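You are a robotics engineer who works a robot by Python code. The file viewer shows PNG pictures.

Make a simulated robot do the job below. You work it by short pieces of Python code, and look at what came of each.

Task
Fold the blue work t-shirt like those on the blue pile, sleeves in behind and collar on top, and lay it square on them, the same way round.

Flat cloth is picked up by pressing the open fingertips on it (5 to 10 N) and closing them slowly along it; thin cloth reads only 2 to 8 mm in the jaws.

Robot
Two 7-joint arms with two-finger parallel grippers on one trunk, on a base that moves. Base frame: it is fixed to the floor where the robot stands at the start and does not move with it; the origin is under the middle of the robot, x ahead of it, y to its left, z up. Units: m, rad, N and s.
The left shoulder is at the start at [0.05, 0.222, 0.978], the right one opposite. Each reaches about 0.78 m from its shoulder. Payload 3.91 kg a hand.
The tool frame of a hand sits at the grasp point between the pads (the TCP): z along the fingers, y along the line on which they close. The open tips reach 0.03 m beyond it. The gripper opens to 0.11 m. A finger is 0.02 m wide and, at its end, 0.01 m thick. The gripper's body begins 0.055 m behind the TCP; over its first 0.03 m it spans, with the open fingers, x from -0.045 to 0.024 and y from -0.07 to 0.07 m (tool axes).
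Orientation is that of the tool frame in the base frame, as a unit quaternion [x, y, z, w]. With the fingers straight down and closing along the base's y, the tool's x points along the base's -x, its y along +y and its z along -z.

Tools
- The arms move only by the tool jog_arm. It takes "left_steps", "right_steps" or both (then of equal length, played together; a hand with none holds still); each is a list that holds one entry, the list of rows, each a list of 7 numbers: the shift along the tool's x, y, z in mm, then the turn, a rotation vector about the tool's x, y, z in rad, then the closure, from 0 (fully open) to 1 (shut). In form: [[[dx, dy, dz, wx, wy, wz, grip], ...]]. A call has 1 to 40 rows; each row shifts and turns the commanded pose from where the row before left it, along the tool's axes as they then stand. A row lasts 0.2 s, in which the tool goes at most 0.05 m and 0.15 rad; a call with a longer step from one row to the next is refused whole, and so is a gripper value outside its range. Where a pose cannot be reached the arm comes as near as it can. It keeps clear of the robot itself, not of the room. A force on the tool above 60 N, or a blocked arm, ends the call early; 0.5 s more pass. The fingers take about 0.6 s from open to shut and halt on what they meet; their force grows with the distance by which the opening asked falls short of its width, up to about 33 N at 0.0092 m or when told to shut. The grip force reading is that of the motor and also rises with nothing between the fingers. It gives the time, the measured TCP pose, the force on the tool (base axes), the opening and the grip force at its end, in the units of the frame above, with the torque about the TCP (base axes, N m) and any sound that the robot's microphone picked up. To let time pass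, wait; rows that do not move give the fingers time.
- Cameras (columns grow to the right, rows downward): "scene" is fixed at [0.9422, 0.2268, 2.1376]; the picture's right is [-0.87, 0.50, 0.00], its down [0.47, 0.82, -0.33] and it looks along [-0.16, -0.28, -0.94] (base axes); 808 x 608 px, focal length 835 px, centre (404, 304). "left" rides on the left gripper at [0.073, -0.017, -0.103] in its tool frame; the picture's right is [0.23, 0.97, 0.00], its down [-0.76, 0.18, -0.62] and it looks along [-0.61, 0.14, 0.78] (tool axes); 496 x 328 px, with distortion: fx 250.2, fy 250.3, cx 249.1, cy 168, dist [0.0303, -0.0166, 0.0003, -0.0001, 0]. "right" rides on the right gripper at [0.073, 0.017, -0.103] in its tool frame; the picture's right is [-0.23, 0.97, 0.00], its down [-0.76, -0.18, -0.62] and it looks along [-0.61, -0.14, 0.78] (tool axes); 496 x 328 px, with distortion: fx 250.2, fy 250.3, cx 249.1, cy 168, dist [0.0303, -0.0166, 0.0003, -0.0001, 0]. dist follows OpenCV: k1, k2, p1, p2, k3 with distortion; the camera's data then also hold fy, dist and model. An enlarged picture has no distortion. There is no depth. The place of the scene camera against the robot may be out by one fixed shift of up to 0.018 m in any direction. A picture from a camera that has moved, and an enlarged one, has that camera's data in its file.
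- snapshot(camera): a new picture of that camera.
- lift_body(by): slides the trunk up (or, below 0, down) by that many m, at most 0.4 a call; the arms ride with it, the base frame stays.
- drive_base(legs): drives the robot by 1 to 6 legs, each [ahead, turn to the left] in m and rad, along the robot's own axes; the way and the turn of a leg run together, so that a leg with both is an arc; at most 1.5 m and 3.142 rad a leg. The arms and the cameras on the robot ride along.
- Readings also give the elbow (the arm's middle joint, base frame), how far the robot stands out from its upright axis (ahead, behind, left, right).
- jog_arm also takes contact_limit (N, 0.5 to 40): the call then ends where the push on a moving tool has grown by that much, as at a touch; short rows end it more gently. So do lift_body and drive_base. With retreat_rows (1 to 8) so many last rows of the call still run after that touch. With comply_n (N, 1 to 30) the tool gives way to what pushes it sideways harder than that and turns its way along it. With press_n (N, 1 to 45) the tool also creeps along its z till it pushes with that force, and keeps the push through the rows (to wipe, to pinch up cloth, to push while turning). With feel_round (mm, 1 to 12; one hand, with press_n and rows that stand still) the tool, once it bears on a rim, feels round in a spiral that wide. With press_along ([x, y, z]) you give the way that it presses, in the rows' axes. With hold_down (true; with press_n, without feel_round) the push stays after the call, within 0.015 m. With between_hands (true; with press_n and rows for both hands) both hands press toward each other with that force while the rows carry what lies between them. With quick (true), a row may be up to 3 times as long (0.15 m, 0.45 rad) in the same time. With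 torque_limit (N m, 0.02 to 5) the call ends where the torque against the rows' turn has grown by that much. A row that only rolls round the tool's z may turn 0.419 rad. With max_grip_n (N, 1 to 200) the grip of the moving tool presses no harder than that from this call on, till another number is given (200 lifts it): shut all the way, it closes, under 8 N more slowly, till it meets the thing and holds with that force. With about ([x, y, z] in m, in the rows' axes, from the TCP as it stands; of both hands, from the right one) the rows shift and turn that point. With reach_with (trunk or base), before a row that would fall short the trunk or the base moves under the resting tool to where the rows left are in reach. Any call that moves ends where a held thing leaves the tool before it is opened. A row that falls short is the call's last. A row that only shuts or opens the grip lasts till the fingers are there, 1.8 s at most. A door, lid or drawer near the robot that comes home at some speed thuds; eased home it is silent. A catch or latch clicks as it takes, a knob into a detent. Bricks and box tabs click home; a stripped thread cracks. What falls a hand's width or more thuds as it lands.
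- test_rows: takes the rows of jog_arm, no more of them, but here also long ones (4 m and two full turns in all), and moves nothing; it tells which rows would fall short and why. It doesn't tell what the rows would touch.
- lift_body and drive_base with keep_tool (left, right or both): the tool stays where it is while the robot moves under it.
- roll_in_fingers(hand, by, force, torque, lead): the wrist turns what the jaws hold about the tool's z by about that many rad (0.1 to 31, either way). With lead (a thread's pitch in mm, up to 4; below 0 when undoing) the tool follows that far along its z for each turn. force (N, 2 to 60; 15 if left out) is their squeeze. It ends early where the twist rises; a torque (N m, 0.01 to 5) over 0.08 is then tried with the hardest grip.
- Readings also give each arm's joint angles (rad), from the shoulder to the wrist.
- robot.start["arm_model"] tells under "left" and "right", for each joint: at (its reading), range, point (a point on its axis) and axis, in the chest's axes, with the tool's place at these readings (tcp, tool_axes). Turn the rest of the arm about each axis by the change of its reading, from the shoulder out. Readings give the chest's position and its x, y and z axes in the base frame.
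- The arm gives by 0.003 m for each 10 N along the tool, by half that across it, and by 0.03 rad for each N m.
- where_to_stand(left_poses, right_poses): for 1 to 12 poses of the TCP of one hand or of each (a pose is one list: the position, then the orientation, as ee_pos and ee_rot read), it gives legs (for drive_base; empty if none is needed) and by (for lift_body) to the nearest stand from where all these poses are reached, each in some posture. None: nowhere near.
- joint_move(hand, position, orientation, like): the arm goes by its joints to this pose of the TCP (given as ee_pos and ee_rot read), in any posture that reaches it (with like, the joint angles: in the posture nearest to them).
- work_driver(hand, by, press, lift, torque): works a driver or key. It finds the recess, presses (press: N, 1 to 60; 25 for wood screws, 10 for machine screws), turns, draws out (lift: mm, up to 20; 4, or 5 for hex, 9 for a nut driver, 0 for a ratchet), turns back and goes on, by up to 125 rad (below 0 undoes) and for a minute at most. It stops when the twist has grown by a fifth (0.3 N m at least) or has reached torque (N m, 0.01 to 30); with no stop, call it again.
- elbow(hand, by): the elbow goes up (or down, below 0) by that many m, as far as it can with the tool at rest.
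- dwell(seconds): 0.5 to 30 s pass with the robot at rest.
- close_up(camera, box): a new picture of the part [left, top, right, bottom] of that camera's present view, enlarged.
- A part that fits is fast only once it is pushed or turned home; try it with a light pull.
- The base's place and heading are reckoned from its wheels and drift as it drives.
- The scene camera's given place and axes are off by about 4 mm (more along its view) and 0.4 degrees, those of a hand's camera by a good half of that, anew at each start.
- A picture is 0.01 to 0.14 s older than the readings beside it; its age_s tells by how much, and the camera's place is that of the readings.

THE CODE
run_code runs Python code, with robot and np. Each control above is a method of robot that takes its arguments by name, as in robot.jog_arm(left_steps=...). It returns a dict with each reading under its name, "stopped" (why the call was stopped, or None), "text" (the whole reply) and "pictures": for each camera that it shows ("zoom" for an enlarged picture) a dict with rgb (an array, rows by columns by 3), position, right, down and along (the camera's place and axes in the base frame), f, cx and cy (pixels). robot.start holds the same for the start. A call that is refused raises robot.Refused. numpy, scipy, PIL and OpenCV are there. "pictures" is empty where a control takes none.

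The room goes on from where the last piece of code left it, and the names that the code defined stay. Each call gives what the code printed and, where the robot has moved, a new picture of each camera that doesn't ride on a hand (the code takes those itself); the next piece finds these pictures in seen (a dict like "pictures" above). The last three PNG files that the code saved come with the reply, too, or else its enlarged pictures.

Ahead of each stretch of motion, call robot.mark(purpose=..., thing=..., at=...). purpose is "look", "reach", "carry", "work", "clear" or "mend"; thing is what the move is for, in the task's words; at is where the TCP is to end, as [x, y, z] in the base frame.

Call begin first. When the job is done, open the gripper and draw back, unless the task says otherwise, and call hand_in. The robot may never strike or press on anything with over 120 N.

Request:
begin()

```text
The code runs in /workdir/runs/start0.
time_s: 0.0
left_ee_pos: [0.5003, 0.1569, 1.0206]
left_ee_rot: [-0.001, 1.0, -0.001, 0.001]
left_contact_force: [0.0, 0.0, 0.0]
left_wrist_torque: [0.0, 0.0, 0.0]
left_width: 0.11
left_gripper_force: 0.0
left_joint angles: [2.288, 0.396, -2.021, 1.169, -0.922, 1.712, -2.471]
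left_elbow: [0.268, 0.321, 1.157]
right_ee_pos: [0.3661, -0.1695, 1.0342]
right_ee_rot: [0.0, 1.0, 0.0, 0.0]
right_contact_force: [0.0, 0.0, 0.0]
right_wrist_torque: [0.0, 0.0, 0.0]
right_width: 0.11
right_gripper_force: 0.0
right_joint angles: [2.525, 0.688, -1.958, 1.761, -0.829, 1.707, -2.162]
right_elbow: [0.196, -0.397, 1.171]
trunk travel left (down, up): [-0.22, 0.262]
robot x, y, heading: [0.0002, 0.0013, -0.007]
stands out: [0.55, 0.29, 0.4, 0.47]
chest position: [-0.0, 0.0, 0.9784]
chest axes: [[1.0, 0.0, 0.0], [0.0, 1.0, 0.0], [0.0, 0.0, 1.0]]
at 0 s; pictures: scene
```

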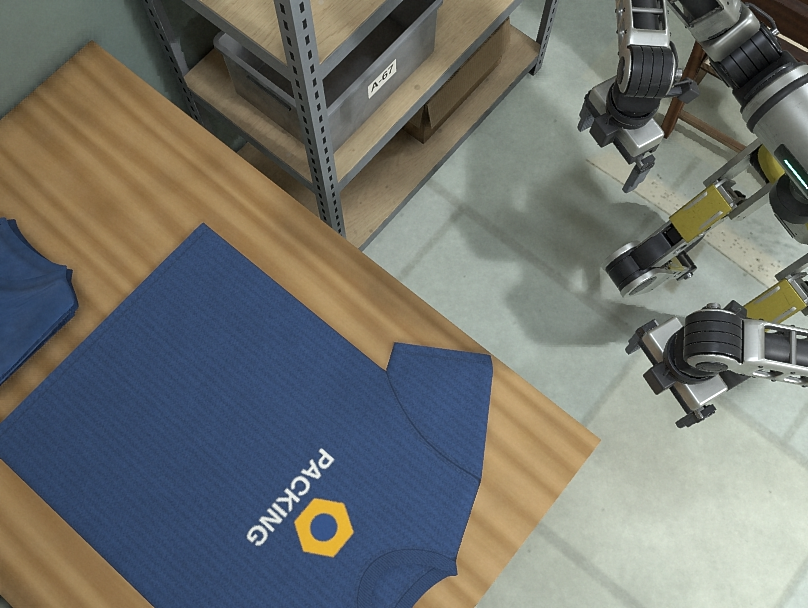

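```python
from PIL import Image
import json
print(robot.start.keys())
for k,v in robot.start.items():
    if k not in ('pictures','text'): print(k,v)
s=robot.start['pictures']['scene']
print({k:v for k,v in s.items() if k!='rgb'})
for c in ('left','right'):
    r=robot.snapshot(camera=c)
    p=r['pictures'][c]
    print({k:v for k,v in p.items() if k!='rgb'})
    Image.fromarray(p['rgb']).resize((992,656),Image.LANCZOS).save(c+'.png')
```

```text
dict_keys(['stopped', 'text', 'time_s', 'left_ee_pos', 'left_ee_rot', 'left_contact_force', 'left_wrist_torque', 'left_width', 'left_gripper_force', 'left_joint angles', 'left_elbow', 'right_ee_pos', 'right_ee_rot', 'right_contact_force', 'right_wrist_torque', 'right_width', 'right_gripper_force', 'right_joint angles', 'right_elbow', 'trunk travel left (down, up)', 'robot x, y, heading', 'stands out', 'chest position', 'chest axes', 'pictures', 'arm_model'])
stopped None
time_s 0.0
left_ee_pos [0.5003, 0.1569, 1.0206]
left_ee_rot [-0.001, 1.0, -0.001, 0.001]
left_contact_force [0.0, 0.0, 0.0]
left_wrist_torque [0.0, 0.0, 0.0]
left_width 0.11
left_gripper_force 0.0
left_joint angles [2.288, 0.396, -2.021, 1.169, -0.922, 1.712, -2.471]
left_elbow [0.268, 0.321, 1.157]
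right_ee_pos [0.3661, -0.1695, 1.0342]
right_ee_rot [0.0, 1.0, 0.0, 0.0]
right_contact_force [0.0, 0.0, 0.0]
right_wrist_torque [0.0, 0.0, 0.0]
right_width 0.11
right_gripper_force 0.0
right_joint angles [2.525, 0.688, -1.958, 1.761, -0.829, 1.707, -2.162]
right_elbow [0.196, -0.397, 1.171]
trunk travel left (down, up) [-0.22, 0.262]
robot x, y, heading [0.0002, 0.0013, -0.007]
stands out [0.55, 0.29, 0.4, 0.47]
chest position [-0.0, 0.0, 0.9784]
chest axes [[1.0, 0.0, 0.0], [0.0, 1.0, 0.0], [0.0, 0.0, 1.0]]
arm_model {'left': {'at': [2.2883, 0.39636, -2.02144, 1.16989, -0.92241, 1.71269, -2.47104], 'range': [[-1.15192, 2.96706], [-0.40143, 2.56563], [-2.56563, 2.56563], [0.03491, 2.51327], [-2.86234, 2.86234], [-2.00713, 2.00713], [-3.00197, 3.00197]], 'point': [[0.05, 0.1578, 0.0], [0.05, 0.2222, 0.0], [0.1121, 0.2567, 0.0541], [0.2678, 0.3205, 0.1785], [0.3479, 0.2776, 0.2038], [0.4998, 0.1573, 0.2322], [0.5, 0.1572, 0.1772]], 'axis': [[0.0, -1.0, 0.0], [-0.6575, 0.0, 0.7535], [-0.6951, -0.3861, -0.6065], [0.4651, 0.4018, -0.7888], [-0.776, 0.6138, -0.1448], [0.6204, 0.7843, -0.0004], [-0.0025, 0.0024, 1.0]], 'slides': [False, False, False, False, False, False, False], 'tcp': [0.5003, 0.1569, 0.0422], 'tool_axes': [[-1.0, -0.0013, -0.0025], [-0.0013, 1.0, -0.0024], [0.0025, -0.0024, -1.0]]}, 'right': {'at': [2.52567, 0.68714, -1.95913, 1.76034, -0.82868, 1.7078, -2.16211], 'range': [[-1.15192, 2.96706], [-0.40143, 2.56563], [-2.56563, 2.56563], [0.03491, 2.51327], [-2.86234, 2.86234], [-2.00713, 2.00713], [-3.00197, 3.00197]], 'point': [[0.05, -0.1578, 0.0], [0.05, -0.2222, 0.0], [0.0899, -0.2789, 0.0563], [0.1959, -0.3967, 0.193], [0.258, -0.3307, 0.219], [0.3662, -0.1696, 0.2458], [0.3662, -0.1696, 0.1908]], 'axis': [[0.0, -1.0, 0.0], [0.8162, 0.0, -0.5777], [0.4467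, -0.6343, 0.631], [-0.6167, 0.2927, 0.7307], [0.5524, 0.8223, 0.1368], [-0.8301, 0.5576, 0.0009], [-0.0006, 0.0007, -1.0]], 'slides': [False, False, False, False, False, False, False], 'tcp': [0.3661, -0.1695, 0.0558], 'tool_axes': [[-1.0, 0.0002, 0.0006], [0.0002, 1.0, 0.0007], [-0.0006, 0.0007, -1.0]]}}
{'position': array([0.9422, 0.2268, 2.1376]), 'right': array([-0.8683,  0.496 ,  0.    ]), 'down': array([ 0.4687,  0.8205, -0.3272]), 'along': array([-0.1623, -0.2841, -0.9449]), 'f': 835.2, 'cx': 404.0, 'cy': 304.0, 'age_s': 0.086}
{'position': array([0.4275, 0.14  , 1.1235]), 'right': array([-0.2291,  0.9734, -0.0038]), 'down': array([0.7603, 0.1814, 0.6237]), 'along': array([ 0.6078,  0.1399, -0.7817]), 'f': 250.2, 'cx': 249.1, 'cy': 168.0, 'fy': 250.3, 'dist': array([ 0.0303, -0.0166,  0.0003, -0.0001,  0.    ]), 'model': 'radial', 'age_s': 0.033}
{'position': array([ 0.2929, -0.1527,  1.1374]), 'right': array([ 2.266e-01,  9.740e-01, -7.000e-04]), 'down': array([ 0.7628, -0.177 ,  0.6219]), 'along': array([ 0.6056, -0.1416, -0.783 ]), 'f': 250.2, 'cx': 249.1, 'cy': 168.0, 'fy': 250.3, 'dist': array([ 0.0303, -0.0166,  0.0003, -0.0001,  0.    ]), 'model': 'radial', 'age_s': 0.025}
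at 0 s; pictures: left.png, right.png
```

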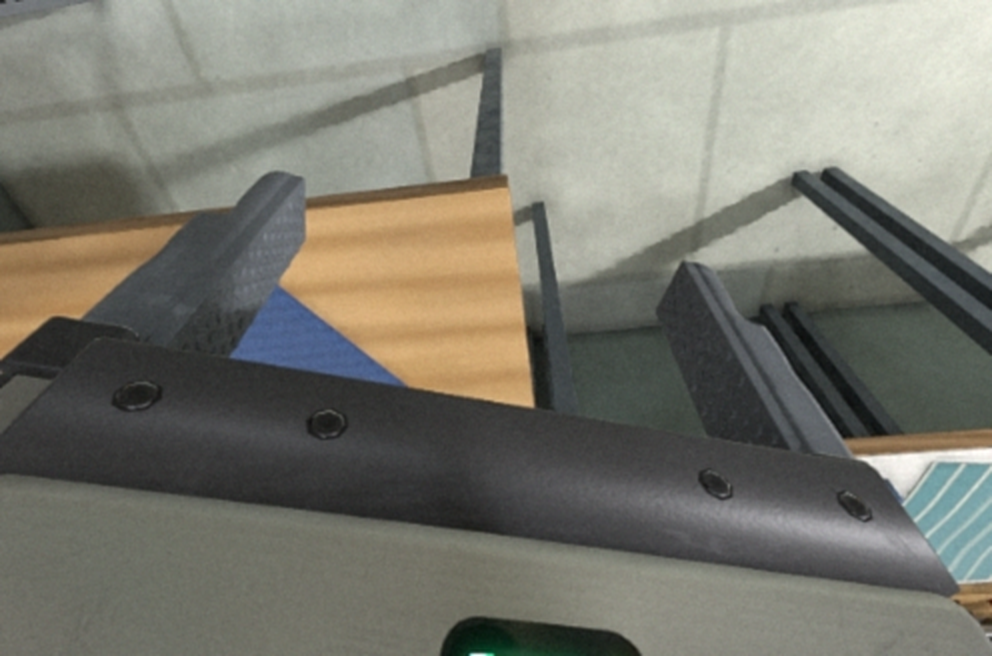

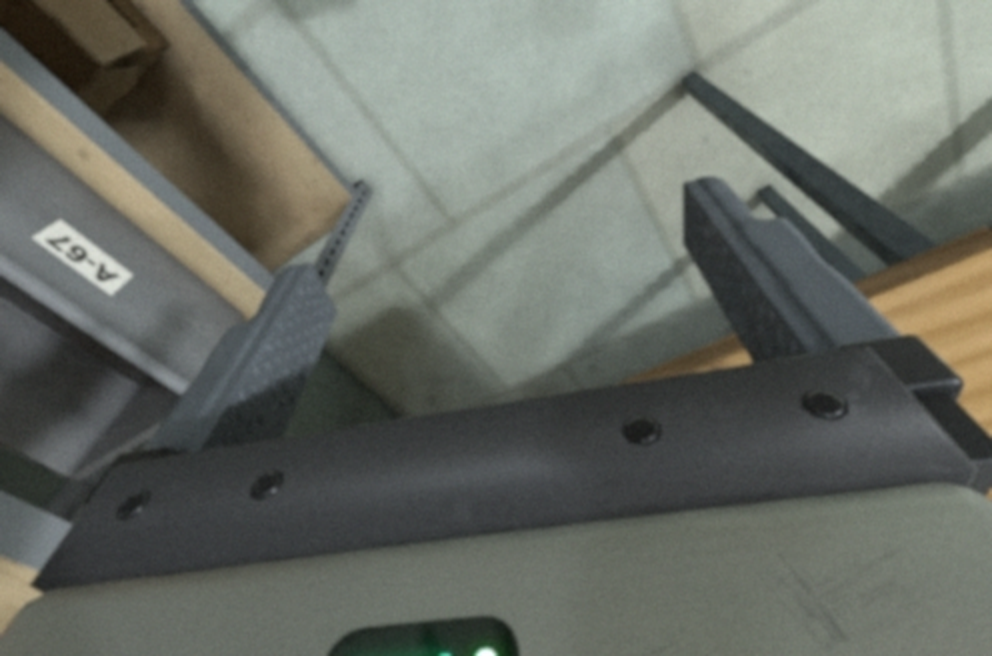

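```python
import cv2
def ray(p,u,v):
    if 'dist' in p and p.get('dist') is not None:
        K=np.array([[p['f'],0,p['cx']],[0,p.get('fy',p['f']),p['cy']],[0,0,1]])
        x,y=cv2.undistortPoints(np.array([[[u,v]]],float),K,np.array(p['dist'],float))[0,0]
    else:
        x,y=(u-p['cx'])/p['f'],(v-p['cy'])/p['f']
    d=x*np.array(p['right'])+y*np.array(p['down'])+np.array(p['along'])
    return np.array(p['position']),d/np.linalg.norm(d)
def onz(p,u,v,z):
    o,d=ray(p,u,v); return o+d*(z-o[2])/d[2]
def tri(*rs):
    A=np.zeros((3,3));b=np.zeros(3)
    for o,d in rs:
        M=np.eye(3)-np.outer(d,d);A+=M;b+=M@o
    x=np.linalg.solve(A,b)
    return x,[np.linalg.norm(np.cross(x-o,d)) for o,d in rs]
def proj(p,X):
    X=np.atleast_2d(X)-np.array(p['position'])
    c=np.stack([X@p['right'],X@p['down'],X@p['along']],1)
    x=c[:,0]/c[:,2];y=c[:,1]/c[:,2]
    if p.get('dist') is not None:
        k1,k2,p1,p2,k3=p['dist'];r2=x*x+y*y
        f=1+k1*r2+k2*r2**2+k3*r2**3
        x,y=x*f+2*p1*x*y+p2*(r2+2*x*x),y*f+p1*(r2+2*y*y)+2*p2*x*y
        bad=r2>2.2
        x=np.where(bad,1e3,x)
    x=np.where(c[:,2]>0.01,x,1e3)
    return np.stack([x*p['f']+p['cx'],y*p.get('fy',p['f'])+p['cy']],1)
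L0=robot.snapshot(camera='left')['pictures']['left']
S0=robot.snapshot(camera='scene')['pictures']['scene']
print(tri(ray(S0,601,439),ray(L0,254,93.5)))
print(tri(ray(S0,492,355),ray(L0,139,142.5)))
robot.close_up(camera='scene',box=[0,190,160,400])
robot.close_up(camera='scene',box=[300,458,500,608])
```

```text
(array([0.55266978, 0.17781037, 0.80146465]), [np.float64(0.00287743136417904), np.float64(0.002877431364179021)])
(array([0.64388209, 0.00790762, 0.83417056]), [np.float64(0.02655374448111517), np.float64(0.02655374448111513)])
at 0 s; pictures: 006_zoom.png, 007_zoom.png
```

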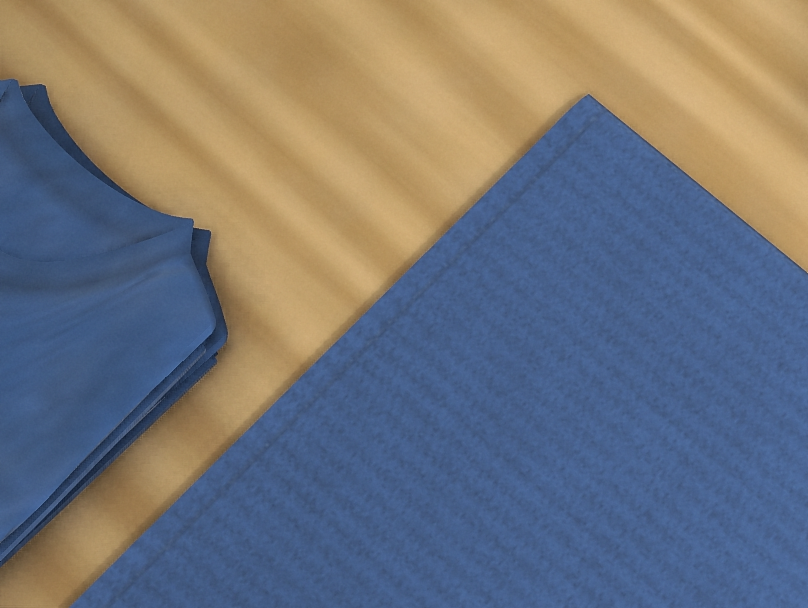

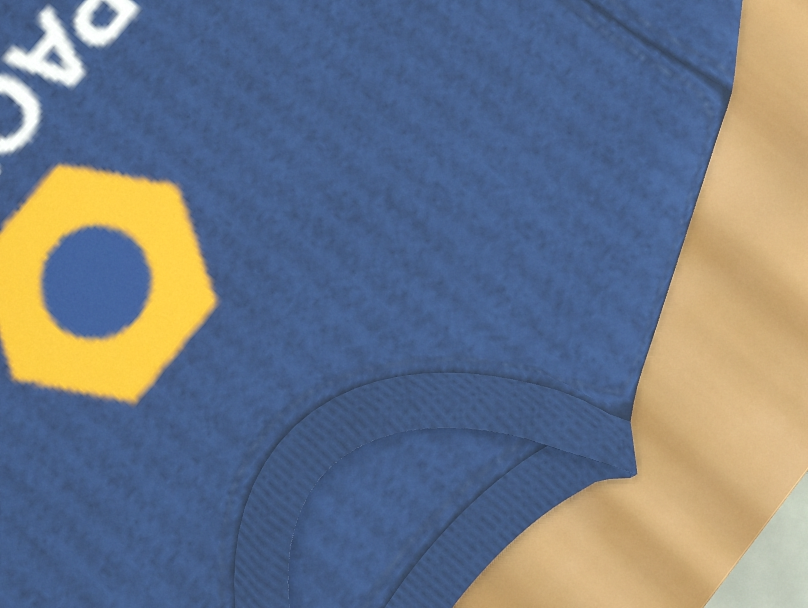

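```python
from PIL import ImageDraw
def ortho(p,z,x0=0.4,x1=1.6,y0=-0.9,y1=0.4,res=0.00125,grid=0.1,name=None):
    # picture: up = +x, left = +y
    W=int((y1-y0)/res);H=int((x1-x0)/res)
    ys=y1-(np.arange(W)+.5)*res; xs=x1-(np.arange(H)+.5)*res
    Y,X=np.meshgrid(ys,xs)
    P=np.stack([X.ravel(),Y.ravel(),np.full(X.size,z)],1)
    uv=proj(p,P).astype(np.float32).reshape(H,W,2)
    im=cv2.remap(np.ascontiguousarray(p['rgb']),uv[...,0],uv[...,1],cv2.INTER_CUBIC)
    raw=im.copy()
    I=Image.fromarray(im);d=ImageDraw.Draw(I,'RGBA')
    if grid:
        for x in np.arange(np.ceil(x0/grid)*grid,x1,grid):
            v=(x1-x)/res; d.line([(0,v),(W,v)],fill=(255,255,255,70)); d.text((2,v),'%.2f'%x,fill=(255,255,0,255))
        for y in np.arange(np.ceil(y0/grid)*grid,y1,grid):
            u=(y1-y)/res; d.line([(u,0),(u,H)],fill=(255,255,255,70)); d.text((u+2,2),'%.2f'%y,fill=(255,255,0,255))
    if name: I.save(name)
    return raw
_=ortho(S0,0.80,y0=-1.1,name='o.png')
for n,(u,v) in dict(hemnear=(204,223),armpit=(387,372),cuffa=(394,343),cuffb=(492,355),shoulder=(481,481),neck=(456,561),collar=(457,574),hemfar=(0,425),tc=(601,439),tc2=(93,41),t3=(476,607),far1=(0,459),far2=(153,607),logo=(324,527)).items():
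    print(n,onz(S0,u,v,0.80).round(3))
for u,v in [(3,217),(38,233),(72,267),(78,305),(0,378),(72,270),(75,310)]:
    print(onz(S0,u,v,0.82).round(3))
```

```text
hemnear [ 0.942 -0.48   0.8  ]
armpit [ 0.796 -0.086  0.8  ]
cuffa [ 0.761 -0.124  0.8  ]
cuffb [ 0.63  -0.025  0.8  ]
shoulder [0.754 0.142 0.8  ]
neck [0.85  0.226 0.8  ]
collar [0.858 0.243 0.8  ]
hemfar [ 1.381 -0.319  0.8  ]
tc [0.552 0.181 0.8  ]
tc2 [ 0.964 -0.929  0.8  ]
t3 [0.858 0.298 0.8  ]
far1 [ 1.401 -0.268  0.8  ]
far2 [1.28  0.056 0.8  ]
logo [1.002 0.081 0.8  ]
[ 1.24  -0.652  0.82 ]
[ 1.198 -0.594  0.82 ]
[ 1.172 -0.506  0.82 ]
[ 1.189 -0.438  0.82 ]
[ 1.347 -0.384  0.82 ]
[ 1.174 -0.501  0.82 ]
[ 1.197 -0.432  0.82 ]
at 0 s; pictures: o.png
```

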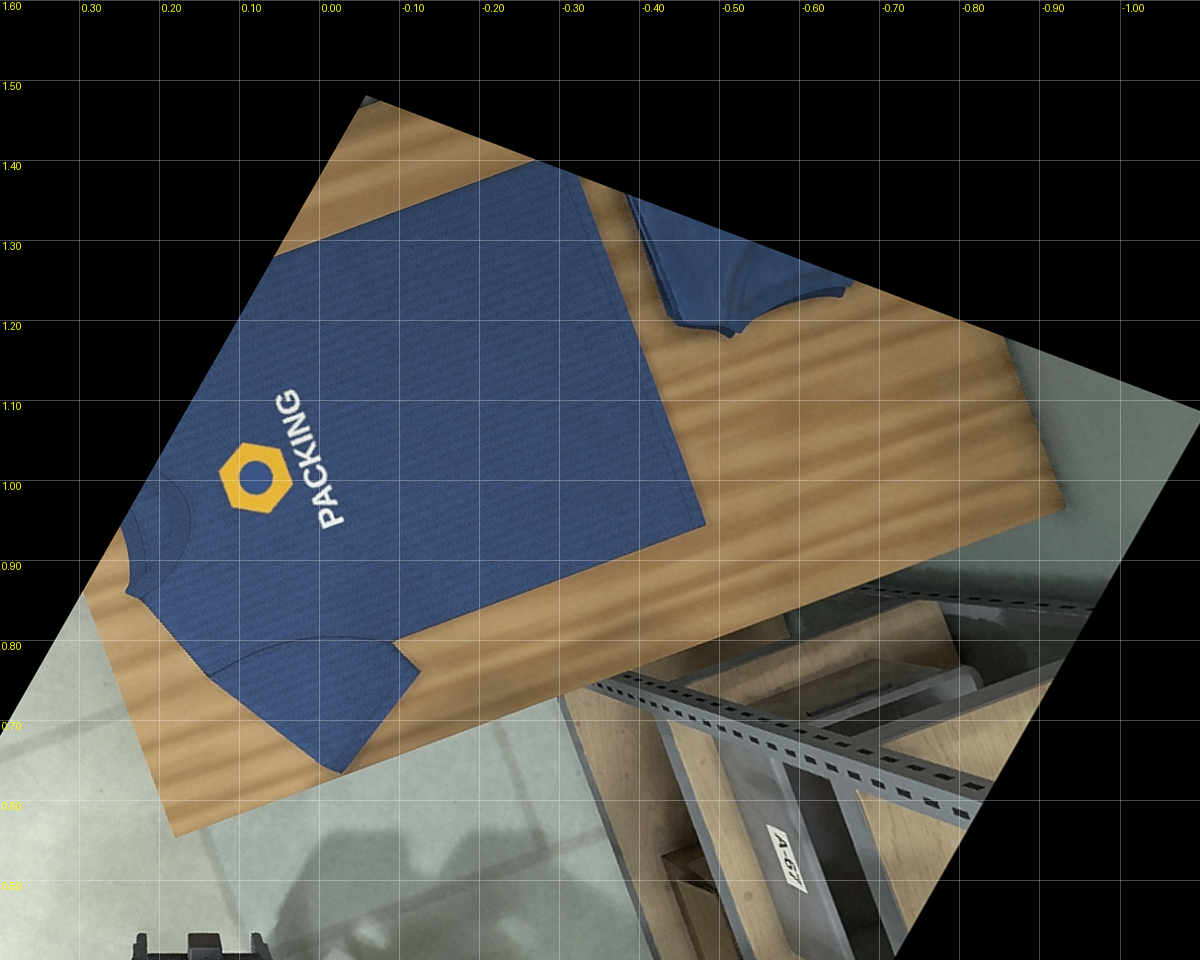

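```python
R0=robot.snapshot(camera='right')['pictures']['right']
A=onz(S0,601,439,0.8);B=onz(S0,93,41,0.8)
ev=(A-B)/np.linalg.norm(A-B); eu=np.array([ev[1],-ev[0],0]); TH=np.arctan2(eu[1],eu[0]); O=A.copy();O[2]=0
print(TH,eu,ev)
def T(X): X=np.array(X,float)-O; return np.array([X@eu,X@ev,X[2]])
def Wd(u,v,z): return O+u*eu+v*ev+np.array([0,0,z])
for n,(u,v) in dict(hemnear=(204,223),armpit=(387,372),cuffa=(394,343),cuffb=(492,355),shoulder=(481,481),neck=(456,561),collar=(457,574),hemfar=(0,425),tc=(601,439),tc2=(93,41),t3=(476,607),far1=(0,459),far2=(153,607),logo=(324,527),tfar=(5,598)).items():
    print(n,T(onz(S0,u,v,0.80)).round(3))
for u,v in [(3,217),(38,233),(72,267),(78,305),(0,378)]:
    print('pile',T(onz(S0,u,v,0.82)).round(3))
print('shelf feet',T(onz(S0,533,74,0)),T(onz(R0,181,92.5,0)))
print('shelf board', [T(onz(S0,359,250,z)).round(3) for z in (0.1,0.15)], [T(onz(S0,540,42,z)).round(3) for z in (0.1,0.15)])
print('leg',T(onz(L0,246,25,0)),T(onz(R0,345,38,0)), T(onz(L0,270,102,0)))
print('robot',T([0,0,0]))
def orthoT(p,z,u0=-0.1,u1=0.9,v0=-1.25,v1=0.1,res=0.00125,grid=0.1,name=None):
    W=int(round((v1-v0)/res));H=int(round((u1-u0)/res))
    vs=v1-(np.arange(W)+.5)*res; us=u1-(np.arange(H)+.5)*res
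    V,U=np.meshgrid(vs,us)
    P=O+U.reshape(-1,1)*eu+V.reshape(-1,1)*ev+np.array([0,0,z])
    uv=proj(p,P).astype(np.float32).reshape(H,W,2)
    im=cv2.remap(np.ascontiguousarray(p['rgb']),uv[...,0],uv[...,1],cv2.INTER_CUBIC)
    raw=im.copy()
    I=Image.fromarray(im);d=ImageDraw.Draw(I,'RGBA')
    if grid:
        for x in np.arange(np.ceil(u0/grid-1e-9)*grid,u1,grid):
            v=(u1-x)/res; d.line([(0,v),(W,v)],fill=(255,255,255,60)); d.text((2,v),'%.2f'%x,fill=(255,255,0,255))
        for y in np.arange(np.ceil(v0/grid-1e-9)*grid,v1,grid):
            u=(v1-y)/res; d.line([(u,0),(u,H)],fill=(255,255,255,60)); d.text((u+2,2),'%.2f'%y,fill=(255,255,0,255))
    if name: I.save(name)
    return raw
_=orthoT(S0,0.8,name='o.png')
z=robot.close_up(camera='scene',box=[0,205,110,340])
Image.fromarray(z['pictures']['zoom']['rgb']).save('z1.png')
z=robot.close_up(camera='scene',box=[508,0,808,440])
Image.fromarray(z['pictures']['zoom']['rgb']).save('z2.png')
```

```text
0.3555991770739229 [0.93743805 0.34815212 0.        ] [-0.34815212  0.93743805  0.        ]
hemnear [ 0.136 -0.755  0.8  ]
armpit [ 0.136 -0.335  0.8  ]
cuffa [ 0.09  -0.358  0.8  ]
cuffb [ 0.002 -0.22   0.8  ]
shoulder [ 0.176 -0.107  0.8  ]
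neck [ 0.295 -0.061  0.8  ]
collar [ 0.309 -0.048  0.8  ]
hemfar [ 0.604 -0.757  0.8  ]
tc [0.  0.  0.8]
tc2 [-0.    -1.183  0.8  ]
t3 [0.328 0.003 0.8  ]
far1 [ 0.64  -0.716  0.8  ]
far2 [ 0.64 -0.37  0.8 ]
logo [ 0.387 -0.25   0.8  ]
tfar [ 0.774 -0.551  0.8  ]
pile [ 0.355 -1.02   0.82 ]
pile [ 0.337 -0.951  0.82 ]
pile [ 0.342 -0.86   0.82 ]
pile [ 0.382 -0.802  0.82 ]
pile [ 0.549 -0.806  0.82 ]
shelf feet [-0.99258789 -0.73830845  0.        ] [-0.15600265 -0.73850469  0.        ]
shelf board [array([-0.199, -0.733,  0.1  ]), array([-0.184, -0.717,  0.15 ])] [array([-1.028, -0.758,  0.1  ]), array([-0.993, -0.742,  0.15 ])]
leg [ 0.04465982 -0.03336988  0.        ] [ 0.04503174 -0.02095192  0.        ] [3.73742742e-01 3.74509151e-02 2.22044605e-16]
robot [-0.57998503  0.02277561  0.        ]
at 0 s; pictures: o.png, z1.png, z2.png
```

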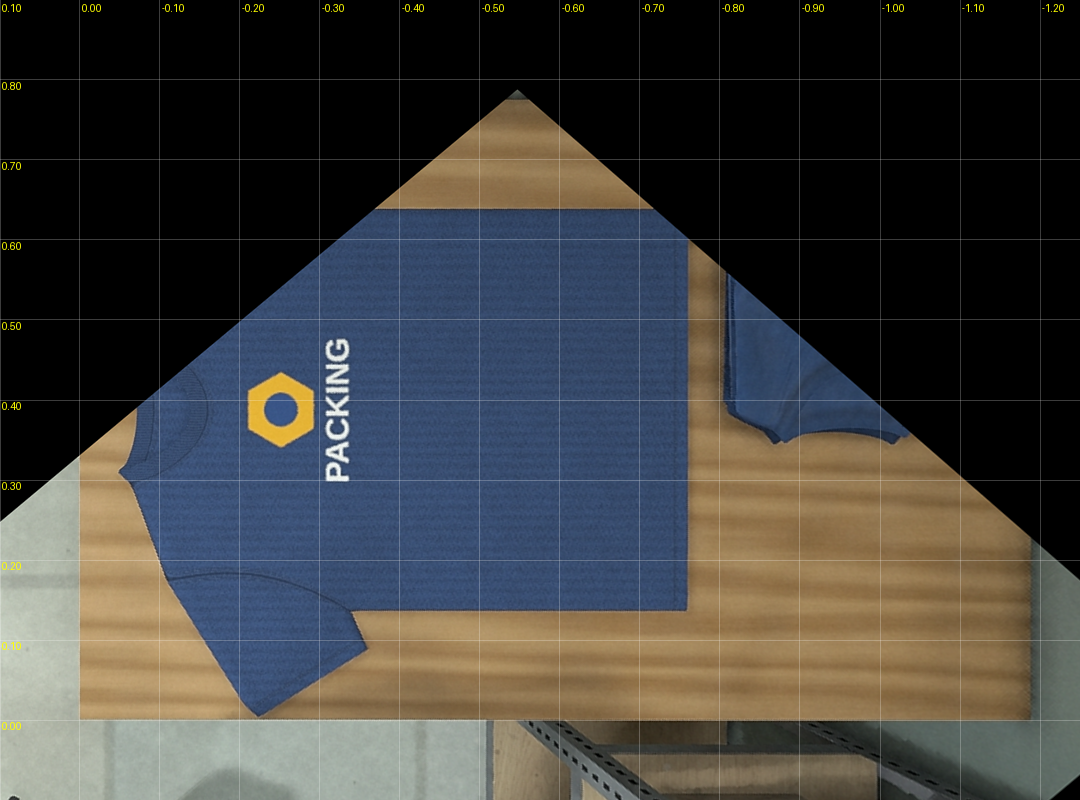

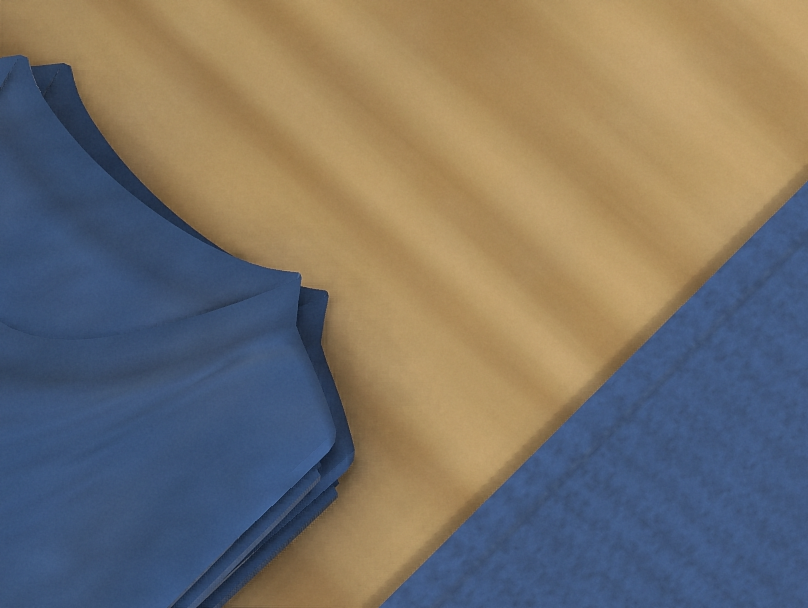

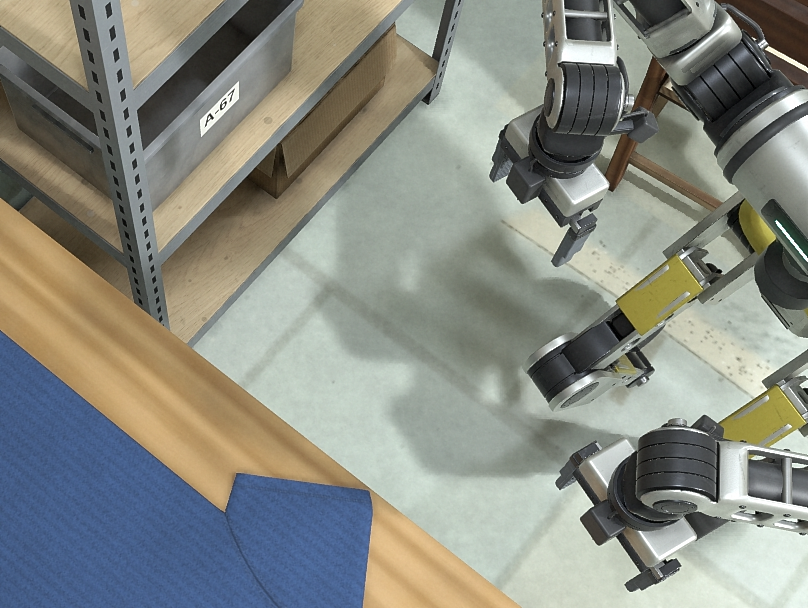

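```python
print('wall',[T(onz(L0,u/2,v/2,0)).round(3) for u,v in [(600,332),(650,327),(850,308),(900,302)]])
print('wall R',[T(onz(R0,u/2,v/2,0)).round(3) for u,v in [(560,385),(690,300),(340,360),(400,410)]])
print('legs other',[T(onz(L0,u/2,v/2,0)).round(3) for u,v in [(800,175),(830,172),(765,310),(792,305),(540,205)]])
for z in (0.1,0.12): print('wheel',z,onz(S0,632,275,z).round(3))
for z in np.arange(0.6,1.6,0.1):
    print(round(z,1),proj(S0,Wd(-0.17,-0.745,z)).round(0), proj(S0,[0,0,z]).round(0),proj(S0,[0,-0.222,z]).round(0))
z=robot.close_up(camera='scene',box=[590,100,808,340])
Image.fromarray(z['pictures']['zoom']['rgb']).save('z1.png')
z=robot.close_up(camera='scene',box=[0,0,400,300])
Image.fromarray(z['pictures']['zoom']['rgb']).save('z2.png')
z=robot.close_up(camera='left',box=[240,60,496,300])
Image.fromarray(z['pictures']['zoom']['rgb']).save('z3.png')
```

```text
wall [array([0.779, 0.179, 0.   ]), array([0.778, 0.319, 0.   ]), array([0.777, 0.849, 0.   ]), array([0.773, 0.974, 0.   ])]
wall R [array([ 0.666, -0.668,  0.   ]), array([ 0.579, -0.214,  0.   ]), array([ 0.209, -1.17 ,  0.   ]), array([ 0.475, -1.161,  0.   ])]
legs other [array([0.379, 0.625, 0.   ]), array([0.38, 0.69, 0.  ]), array([0.756, 0.624, 0.   ]), array([0.748, 0.693, 0.   ]), array([0.376, 0.037, 0.   ])]
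wheel 0.1 [ 0.035 -0.16   0.1  ]
wheel 0.12 [ 0.044 -0.156  0.12 ]
0.6 [[333. 163.]] [[757. 242.]] [[691. 156.]]
0.7 [[329. 138.]] [[778. 221.]] [[707. 131.]]
0.8 [[325. 110.]] [[802. 197.]] [[726. 103.]]
0.9 [[319.  78.]] [[829. 170.]] [[747.  71.]]
1.0 [[313.  42.]] [[860. 139.]] [[771.  34.]]
1.1 [[307.   1.]] [[896. 103.]] [[798.  -8.]]
1.2 [[299. -48.]] [[938.  61.]] [[830. -56.]]
1.3 [[ 289. -104.]] [[988.  11.]] [[ 868. -113.]]
1.4 [[ 278. -172.]] [[1049.  -49.]] [[ 913. -182.]]
1.5 [[ 265. -254.]] [[1123. -123.]] [[ 967. -265.]]
at 0 s; pictures: z1.png, z2.png, z3.png
```

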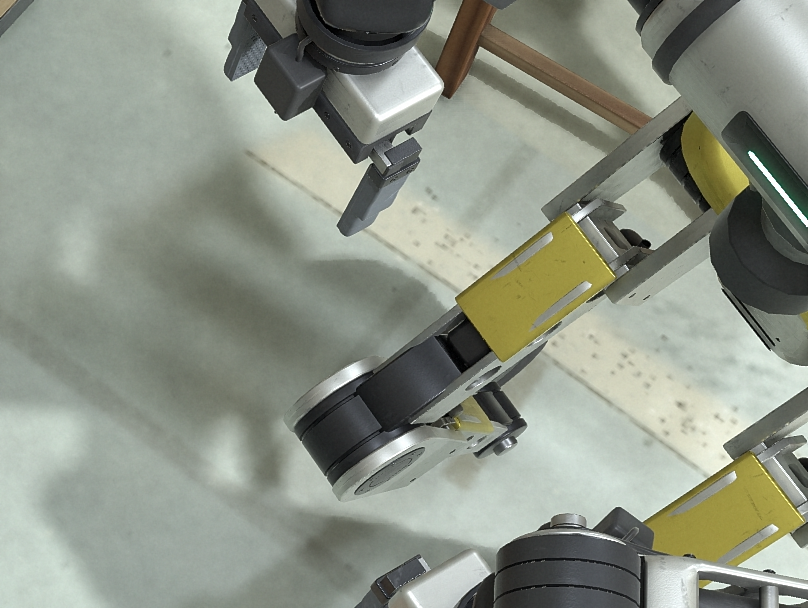

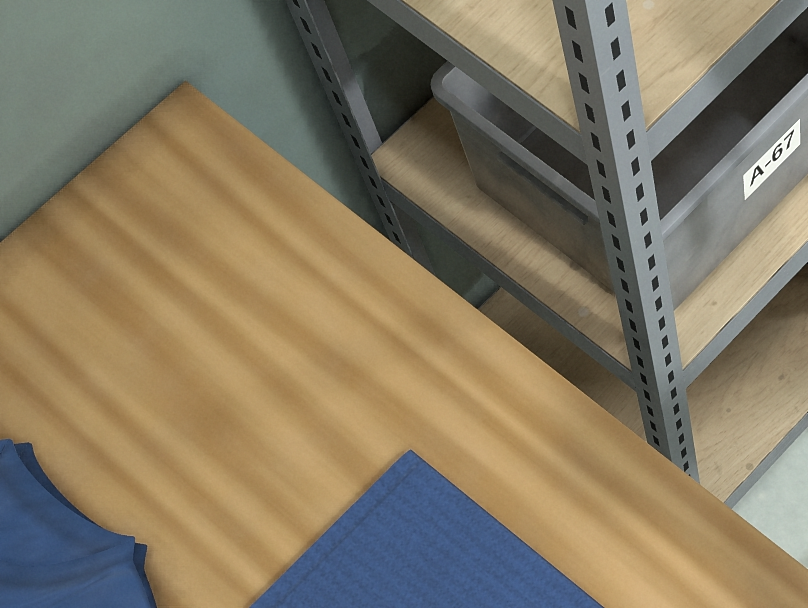

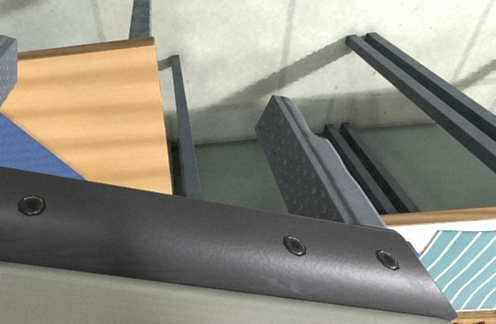

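```python
from scipy.spatial.transform import Rotation as Rot
AM=robot.start['arm_model']
def fk(hand,q):
    m=AM[hand];R=np.eye(3);t=np.zeros(3);pts=[];axs=[]
    for i in range(7):
        p=np.array(m['point'][i]);a=np.array(m['axis'][i]);a=a/np.linalg.norm(a)
        pts.append(R@p+t);axs.append(R@a)
        Ri=Rot.from_rotvec(a*(q[i]-m['at'][i])).as_matrix()
        t=R@(p-Ri@p)+t;R=R@Ri
    return R@np.array(m['tcp'])+t,R@np.array(m['tool_axes']).T,np.array(pts),np.array(axs)
for h in ('left','right'):
    p,R,pts,ax=fk(h,np.zeros(7));print(h,p.round(3),'\n',R.round(2),'\n',pts.round(3),'\n',ax.round(2))
print('chair',[T(onz(S0,u,v,0)).round(3) for u,v in [(667,137)]],onz(S0,667,137,0))
def ony(p,u,v,y):
    o,d=ray(p,u,v);return o+d*(y-o[1])/d[1]
k=218/808
def zz(a,b): return 590+a*k,100+b*k
print('thigh corner sym')
from scipy.optimize import least_squares
def sym(pr,pl):
    f=lambda x:np.r_[proj(S0,[x[0],-x[1],x[2]])[0]-pr,proj(S0,[x[0],x[1],x[2]])[0]-pl]
    s=least_squares(f,[0.1,0.1,0.6]);return s.x.round(3),s.fun.round(1)
print(sym(np.array(zz(612,302)),np.array(zz(727,450))))
print(sym(np.array(zz(612,275)),np.array(zz(752,453))))
print('side table',[(z,T(onz(L0,450,219,z)).round(3)) for z in (0.7,0.75,0.8,0.85,0.9)])
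r=robot.test_rows(right_steps=[[[-200,0,0,0,0,-1.57,0]]]);print(r['text']);print(r.keys())
r=robot.where_to_stand(right_poses=[list(Wd(0.5,-0.9,0.85))+[0,1,0,0]]);print(r['text'])
```

```text
left [ 0.05   0.222 -0.776] 
 [[-1. -0. -0.]
 [-0.  1. -0.]
 [ 0. -0. -1.]] 
 [[ 0.05   0.158  0.   ]
 [ 0.05   0.222  0.   ]
 [ 0.05   0.222 -0.089]
 [ 0.07   0.222 -0.298]
 [ 0.05   0.222 -0.39 ]
 [ 0.05   0.222 -0.586]
 [ 0.05   0.222 -0.641]] 
 [[ 0. -1.  0.]
 [ 1.  0. -0.]
 [ 0. -0.  1.]
 [-0. -1. -0.]
 [ 0.  0.  1.]
 [ 0. -1.  0.]
 [ 0.  0.  1.]]
right [ 0.05  -0.222 -0.776] 
 [[-1.  0. -0.]
 [ 0.  1.  0.]
 [ 0.  0. -1.]] 
 [[ 0.05  -0.158  0.   ]
 [ 0.05  -0.222  0.   ]
 [ 0.05  -0.222 -0.089]
 [ 0.07  -0.222 -0.298]
 [ 0.05  -0.222 -0.39 ]
 [ 0.05  -0.222 -0.586]
 [ 0.05  -0.222 -0.641]] 
 [[ 0. -1.  0.]
 [-1.  0.  0.]
 [-0.  0. -1.]
 [-0. -1.  0.]
 [ 0.  0. -1.]
 [ 0. -1. -0.]
 [-0.  0. -1.]]
chair [array([-1.071, -0.31 ,  0.   ])] [-0.34462599 -0.4828517   0.        ]
thigh corner sym
(array([0.128, 0.041, 0.912]), array([-0.2,  0.1,  0.2, -0.1]))
(array([0.127, 0.049, 0.923]), array([-0.1,  0.1,  0.1, -0.1]))
side table [(0.7, array([0.43 , 0.447, 0.7  ])), (0.75, array([0.364, 0.394, 0.75 ])), (0.8, array([0.298, 0.342, 0.8  ])), (0.85, array([0.232, 0.29 , 0.85 ])), (0.9, array([0.165, 0.238, 0.9  ]))]
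right hand would fall short: row 1 (row 1: joint 6, 7 at its end (1 is at the shoulder); short by 0.103 m and 0.803 rad; another posture of the arm reaches the last pose; with reach_with the robot looks for a place from which the rows are in reach)
dict_keys(['stopped', 'text', 'right hand would fall short', 'pictures'])
legs: None
by: None
at 0 s; pictures: scene
```

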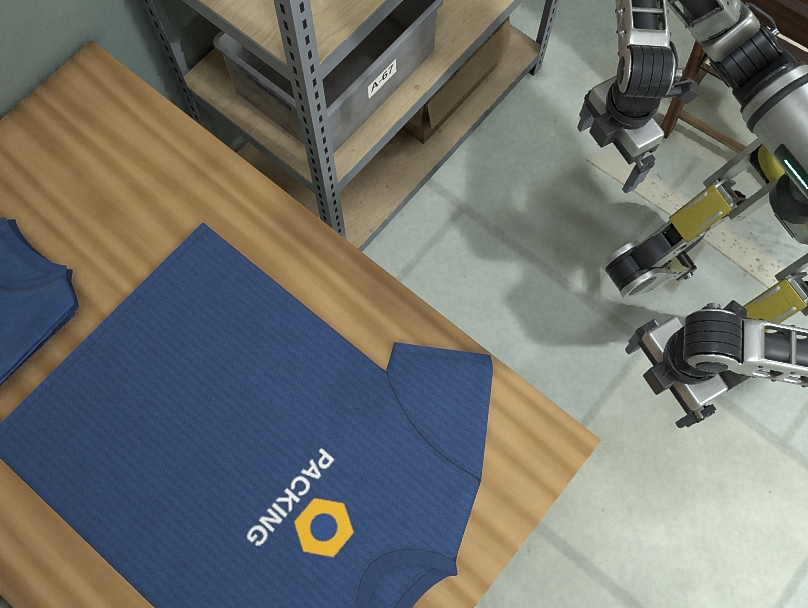

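```python
RT=np.array([eu,ev,[0,0,1]]).T   # table->base
def ori(az,tilt,roll):
    """table frame: fingers lean by tilt from straight down toward azimuth az; roll 0: tool x points along az (up when level)"""
    R0=np.diag([1,-1,-1.])
    R=Rot.from_euler('z',az).as_matrix()@Rot.from_euler('y',-tilt).as_matrix()@R0@Rot.from_euler('z',roll).as_matrix()
    return R
def pose(p,R): return list(Wd(*p))+list(Rot.from_matrix(RT@R).as_quat())
def endof(legs,x=0.0002,y=0.0013,h=-0.007):
    for a,t in legs:
        if abs(t)<1e-6: x+=a*np.cos(h);y+=a*np.sin(h)
        else:
            r=a/t;x+=r*(np.sin(h+t)-np.sin(h));y-=r*(np.cos(h+t)-np.cos(h));h+=t
    p=T([x,y,0]);return round(p[0],3),round(p[1],3),round(np.degrees(h-TH),1)
def wts(l=None,r=None):
    kw={}
    if l: kw['left_poses']=[pose(*x) for x in l]
    if r: kw['right_poses']=[pose(*x) for x in r]
    a=robot.where_to_stand(**kw)
    return (endof(a['legs']) if a['legs'] is not None else None),a['by'],a['legs']
for u in (0.2,0.3,0.35,0.4,0.45,0.5,0.55):
    print(u,wts(r=[((u,-0.6,0.83),ori(0,0,0))]), wts(l=[((u,-0.2,0.83),ori(0,0,0))],r=[((u,-0.62,0.83),ori(0,0,0))]))
for u,v in [(0.37,-0.945),(0.37,-1.06),(0.52,-0.945),(0.52,-1.06),(0.6,-0.945),(0.66,-0.945)]:
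    print(u,v,wts(r=[((u,v,0.87),ori(-0.5,1.2,0))]))
print(wts(l=[((0.37,-0.84,0.87),ori(-0.7,1.1,0))],r=[((0.37,-1.05,0.87),ori(-0.5,1.1,0))]))
```

```text
0.2 ((np.float64(-0.212), np.float64(-0.276), np.float64(-20.8)), 0.0, [[0.0, -0.321], [0.4743, 0.0], [0.0, 0.321]]) ((np.float64(-0.212), np.float64(-0.276), np.float64(-20.8)), 0.0, [[0.0, -0.321], [0.4743, 0.0], [0.0, 0.321]])
0.3 ((np.float64(-0.142), np.float64(-0.302), np.float64(-5.8)), 0.0, [[0.0, -0.278], [0.546, 0.0], [0.0, 0.539]]) ((np.float64(-0.142), np.float64(-0.302), np.float64(-5.8)), 0.0, [[0.0, -0.278], [0.546, 0.0], [0.0, 0.539]])
0.35 ((np.float64(-0.142), np.float64(-0.302), np.float64(-5.8)), 0.0, [[0.0, -0.278], [0.546, 0.0], [0.0, 0.539]]) ((np.float64(-0.142), np.float64(-0.302), np.float64(-5.8)), 0.0, [[0.0, -0.278], [0.546, 0.0], [0.0, 0.539]])
0.4 ((np.float64(-0.142), np.float64(-0.302), np.float64(9.2)), 0.0, [[0.0, -0.278], [0.546, 0.0], [0.0, 0.801]]) ((np.float64(-0.099), np.float64(-0.4), np.float64(-5.8)), -0.1, [[0.0, -0.36], [0.6408, 0.0], [0.0, 0.621]])
0.45 ((np.float64(-0.099), np.float64(-0.4), np.float64(9.2)), -0.1, [[0.0, -0.36], [0.6408, 0.0], [0.0, 0.883]]) ((np.float64(-0.099), np.float64(-0.4), np.float64(-5.8)), -0.1, [[0.0, -0.36], [0.6408, 0.0], [0.0, 0.621]])
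0.5 ((np.float64(-0.142), np.float64(-0.302), np.float64(39.2)), -0.1, [[0.0, -0.278], [0.546, 0.0], [0.0, 1.325]]) (None, None, None)
0.55 ((np.float64(-0.142), np.float64(-0.302), np.float64(39.2)), -0.1, [[0.0, -0.278], [0.546, 0.0], [0.0, 1.325]]) (None, None, None)
0.37 -0.945 ((np.float64(-0.142), np.float64(-0.302), np.float64(-5.8)), 0.0, [[0.0, -0.278], [0.546, 0.0], [0.0, 0.539]])
0.37 -1.06 ((np.float64(-0.099), np.float64(-0.4), np.float64(-5.8)), -0.1, [[0.0, -0.36], [0.6408, 0.0], [0.0, 0.621]])
0.52 -0.945 ((np.float64(-0.099), np.float64(-0.4), np.float64(9.2)), -0.1, [[0.0, -0.36], [0.6408, 0.0], [0.0, 0.883]])
0.52 -1.06 ((np.float64(-0.099), np.float64(-0.4), np.float64(9.2)), -0.1, [[0.0, -0.36], [0.6408, 0.0], [0.0, 0.883]])
0.6 -0.945 ((np.float64(-0.099), np.float64(-0.4), np.float64(9.2)), -0.1, [[0.0, -0.36], [0.6408, 0.0], [0.0, 0.883]])
0.66 -0.945 (None, None, None)
(None, None, None)
at 0 s; pictures: scene
```

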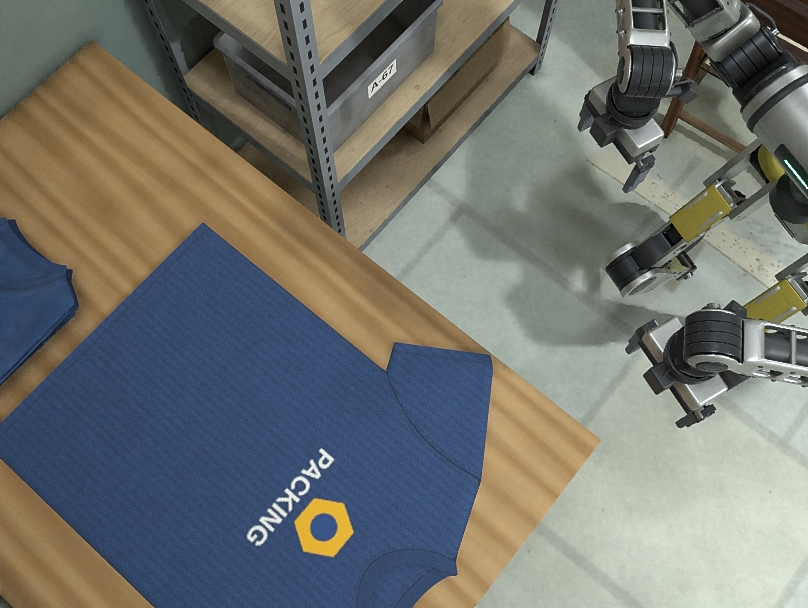

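```python
from scipy.spatial.transform import Slerp
ST=dict(robot.start)
def upd(r):
    for k,v in r.items():
        if k not in ('pictures',): ST[k]=v
    return r
def Pt(h): return T(ST[h+'_ee_pos'])
def Rt(h): return RT.T@Rot.from_quat(ST[h+'_ee_rot']).as_matrix()
def chest():
    return T(ST['chest position']),RT.T@np.array(ST['chest axes']).T
def mkchest(u,v,phi,z): return np.array([u,v,z]),Rot.from_euler('z',phi,degrees=True).as_matrix()
def Q(h): return np.array(ST[h+'_joint angles'])
def ikstep(h,q,p,R,it=30,swz=0.0):
    lo,hi=np.array(AM[h]['range']).T
    q=q.copy()
    for _ in range(it):
        pp,RR,pts,ax=fk(h,q)
        e=np.r_[p-pp,0.3*Rot.from_matrix(R@RR.T).as_rotvec()]
        if np.linalg.norm(e)<2e-4: break
        J=np.vstack([np.cross(ax,pp-pts).T,0.3*ax.T])
        free=np.ones(7,bool)
        for _2 in range(3):
            Jf=J*free
            dq=Jf.T@np.linalg.solve(Jf@Jf.T+3e-4*np.eye(6),e)
            bad=((q+dq<lo+0.02)&(dq<0))|((q+dq>hi-0.02)&(dq>0))
            if not (bad&free).any(): break
            free&=~bad
        n=np.abs(dq).max()
        if n>0.2: dq*=0.2/n
        q=np.clip(q+dq,lo+0.02,hi-0.02)
    pp,RR,pts,ax=fk(h,q)
    return q,np.linalg.norm(p-pp),np.linalg.norm(Rot.from_matrix(R@RR.T).as_rotvec())
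def interp(p0,R0,g0,wps):
    """wps: list of (p,R,g,n)"""
    out=[]
    for p,R,g,n in wps:
        p=np.array(p,float);R=R0 if R is None else R;g=g0 if g is None else g
        rv=Rot.from_matrix(R@R0.T).as_rotvec()
        for i in range(1,n+1):
            s=i/n;out.append((p0+(p-p0)*s,Rot.from_rotvec(rv*s).as_matrix()@R0,g0+(g-g0)*s))
        p0,R0,g0=p,R,g
    return out
def torows(p0,R0,seq):
    rows=[]
    for p,R,g in seq:
        rows.append([*(1000*R0.T@(p-p0)),*Rot.from_matrix(R0.T@R).as_rotvec(),float(np.clip(g,0,1))]);p0,R0=p,R
    return [[[float(x) for x in r] for r in rows]]
def armpts(h,q,C):
    pp,RR,pts,ax=fk(h,q);W=lambda x:C[0]+C[1]@x
    segs=[(pts[0],pts[1],0.065),(pts[1],pts[3],0.055),(pts[3],pts[3],0.068),(pts[3],pts[5],0.05),(pts[5],pp-0.085*RR[:,2],0.05),(pp-0.07*RR[:,2]-0.05*RR[:,1],pp-0.07*RR[:,2]+0.05*RR[:,1],0.03),(pp+RR@[0.073,0,-0.115],)*2+(0.03,)]
    P=[];r=[]
    for a,b,rad in segs:
        for s in np.linspace(0,1,7): P.append(W(a+(b-a)*s));r.append(rad)
    return np.array(P),np.array(r)
SH=[-0.15,-0.735]
def shelfclear(P,r):
    du=np.maximum(P[:,0]-SH[0],0);dv=np.maximum(P[:,1]-SH[1],0)
    return (np.hypot(du,dv)-r).min()
def sim(h,seq,q=None,C=None,every=0):
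    q=Q(h) if q is None else q; C=chest() if C is None else C
    worst=[0,0,9,9];qs=[]
    for i,(p,R,g) in enumerate(seq):
        q,ep,er=ikstep(h,q,C[1].T@(p-C[0]),C[1].T@R);qs.append(q)
        P,r=armpts(h,q,C)
        worst=[max(worst[0],ep),max(worst[1],er),min(worst[2],shelfclear(P,r)),min(worst[3],(P[:28,2]-r[:28]).min()-0.8)]
        if every and (i%every==every-1 or i==len(seq)-1): print('  ',i,p.round(3),'q',q.round(2),'elb',(C[0]+C[1]@fk(h,q)[2][3]).round(2),'err %.3f %.2f'%(ep,er))
    return qs,np.round(worst,3)
C0=chest()
def inrob(x,y,z): return C0[0]*[1,1,0]+C0[1]@np.array([x,y,0])+[0,0,z]
Rz=lambda a:Rot.from_euler('z',a,degrees=True).as_matrix()
sR=interp(Pt('right'),Rt('right'),0,[(inrob(0.48,0.02,1.0),Rz(-45)@Rt('right'),0.0,11)])
sL=interp(Pt('left'),Rt('left'),0,[(inrob(0.44,0.30,1.0),Rz(90)@Rt('left'),0.0,11)])
qR,w=sim('right',sR,every=4);print(w)
qL,w=sim('left',sL,every=4);print(w)
print(fk('right',qR[-1])[2][3].round(3))
def pathclear(legs,u,v,phi,qr,verbose=False):
    h=np.radians(phi);m=9
    P0,r=armpts('right',qr,(np.zeros(3),np.eye(3)))
    P0=np.vstack([P0,[[-0.24,-0.15,0],[0,-0.18,0],[0.21,-0.1,0]]]);r=np.r_[r,0.05,0.06,0.07]
    for a,t in legs:
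        for i in range(12):
            h+=t/24;u+=a/12*np.cos(h);v+=a/12*np.sin(h);h+=t/24
            c=shelfclear(P0@Rz(np.degrees(h)).T+[u,v,0],r);m=min(m,c)
        if verbose: print('  ',round(u,3),round(v,3),round(np.degrees(h),1),round(m,3))
    return m,u,v,np.degrees(h)
u0,v0=C0[0][:2];ph0=np.degrees(np.arctan2(C0[1][1,0],C0[1][0,0]))
for vf in (-0.40,-0.42,-0.44):
  for phf in (-10,-20,-30,-40):
    um,vm=-0.12-0.13*np.cos(np.radians(phf)),vf-0.13*np.sin(np.radians(phf))
    ch=np.arctan2(vm-v0,um-u0);L=np.hypot(vm-v0,um-u0);t=2*(np.radians(phf)-ch)
    legs=[[0,ch-t/2-np.radians(ph0)],[L*(t/2)/np.sin(t/2),t],[0.13,0],[0,-np.radians(phf)]]
    print(vf,phf,np.round(legs,2).tolist(),np.round(pathclear(legs,u0,v0,ph0,qR[-1]),3))
```

```text
3 [-0.233 -0.213  1.022] q [ 2.45  0.43 -2.    1.56 -0.79  1.6  -1.89] elb [-0.48 -0.37  1.19] err 0.000 0.00
   7 [-0.17  -0.163  1.009] q [ 2.37  0.16 -2.04  1.28 -0.74  1.57 -1.65] elb [-0.42 -0.31  1.18] err 0.000 0.00
   10 [-0.123 -0.126  1.   ] q [ 2.28 -0.06 -2.08  0.97 -0.7   1.61 -1.5 ] elb [-0.38 -0.25  1.16] err 0.000 0.00
[0.    0.    0.261 0.113]
   3 [-0.059  0.052  1.013] q [ 2.39  0.55 -2.14  1.34 -0.9   1.66 -1.95] elb [-0.23  0.28  1.16] err 0.000 0.00
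   7 [-0.061  0.109  1.006] q [ 2.51  0.68 -2.29  1.47 -0.89  1.63 -1.45] elb [-0.25  0.32  1.17] err 0.000 0.00
   10 [-0.063  0.151  1.   ] q [ 2.6   0.76 -2.4   1.53 -0.9   1.62 -1.09] elb [-0.27  0.35  1.16] err 0.000 0.00
[0.    0.    0.671 0.113]
[ 0.281 -0.188  0.185]
-0.4 -10 [[0.0, -1.23], [0.57, 1.41], [0.13, 0.0], [0.0, 0.17]] [ 0.032 -0.12  -0.4   -0.   ]
-0.4 -20 [[0.0, -0.98], [0.53, 0.99], [0.13, 0.0], [0.0, 0.35]] [ 0.044 -0.12  -0.4    0.   ]
-0.4 -30 [[0.0, -0.72], [0.51, 0.55], [0.13, 0.0], [0.0, 0.52]] [ 0.04 -0.12 -0.4  -0.  ]
-0.4 -40 [[0.0, -0.46], [0.5, 0.11], [0.13, 0.0], [0.0, 0.7]] [ 0.02 -0.12 -0.4  -0.  ]
-0.42 -10 [[0.0, -1.27], [0.59, 1.46], [0.13, 0.0], [0.0, 0.17]] [ 0.012 -0.12  -0.42  -0.   ]
-0.42 -20 [[0.0, -1.03], [0.55, 1.04], [0.13, 0.0], [0.0, 0.35]] [ 0.024 -0.12  -0.42   0.   ]
-0.42 -30 [[0.0, -0.78], [0.52, 0.61], [0.13, 0.0], [0.0, 0.52]] [ 0.022 -0.12  -0.42   0.   ]
-0.42 -40 [[0.0, -0.51], [0.51, 0.17], [0.13, 0.0], [0.0, 0.7]] [ 0.002 -0.12  -0.42   0.   ]
-0.44 -10 [[0.0, -1.32], [0.61, 1.5], [0.13, 0.0], [0.0, 0.17]] [-0.008 -0.12  -0.44  -0.   ]
-0.44 -20 [[0.0, -1.08], [0.56, 1.08], [0.13, 0.0], [0.0, 0.35]] [ 0.004 -0.12  -0.44  -0.   ]
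-0.44 -30 [[0.0, -0.83], [0.54, 0.66], [0.13, 0.0], [0.0, 0.52]] [ 0.004 -0.12  -0.44  -0.   ]
-0.44 -40 [[0.0, -0.57], [0.52, 0.23], [0.13, 0.0], [0.0, 0.7]] [-0.015 -0.12  -0.44  -0.   ]
at 0 s; pictures: none, as the robot has not moved
```

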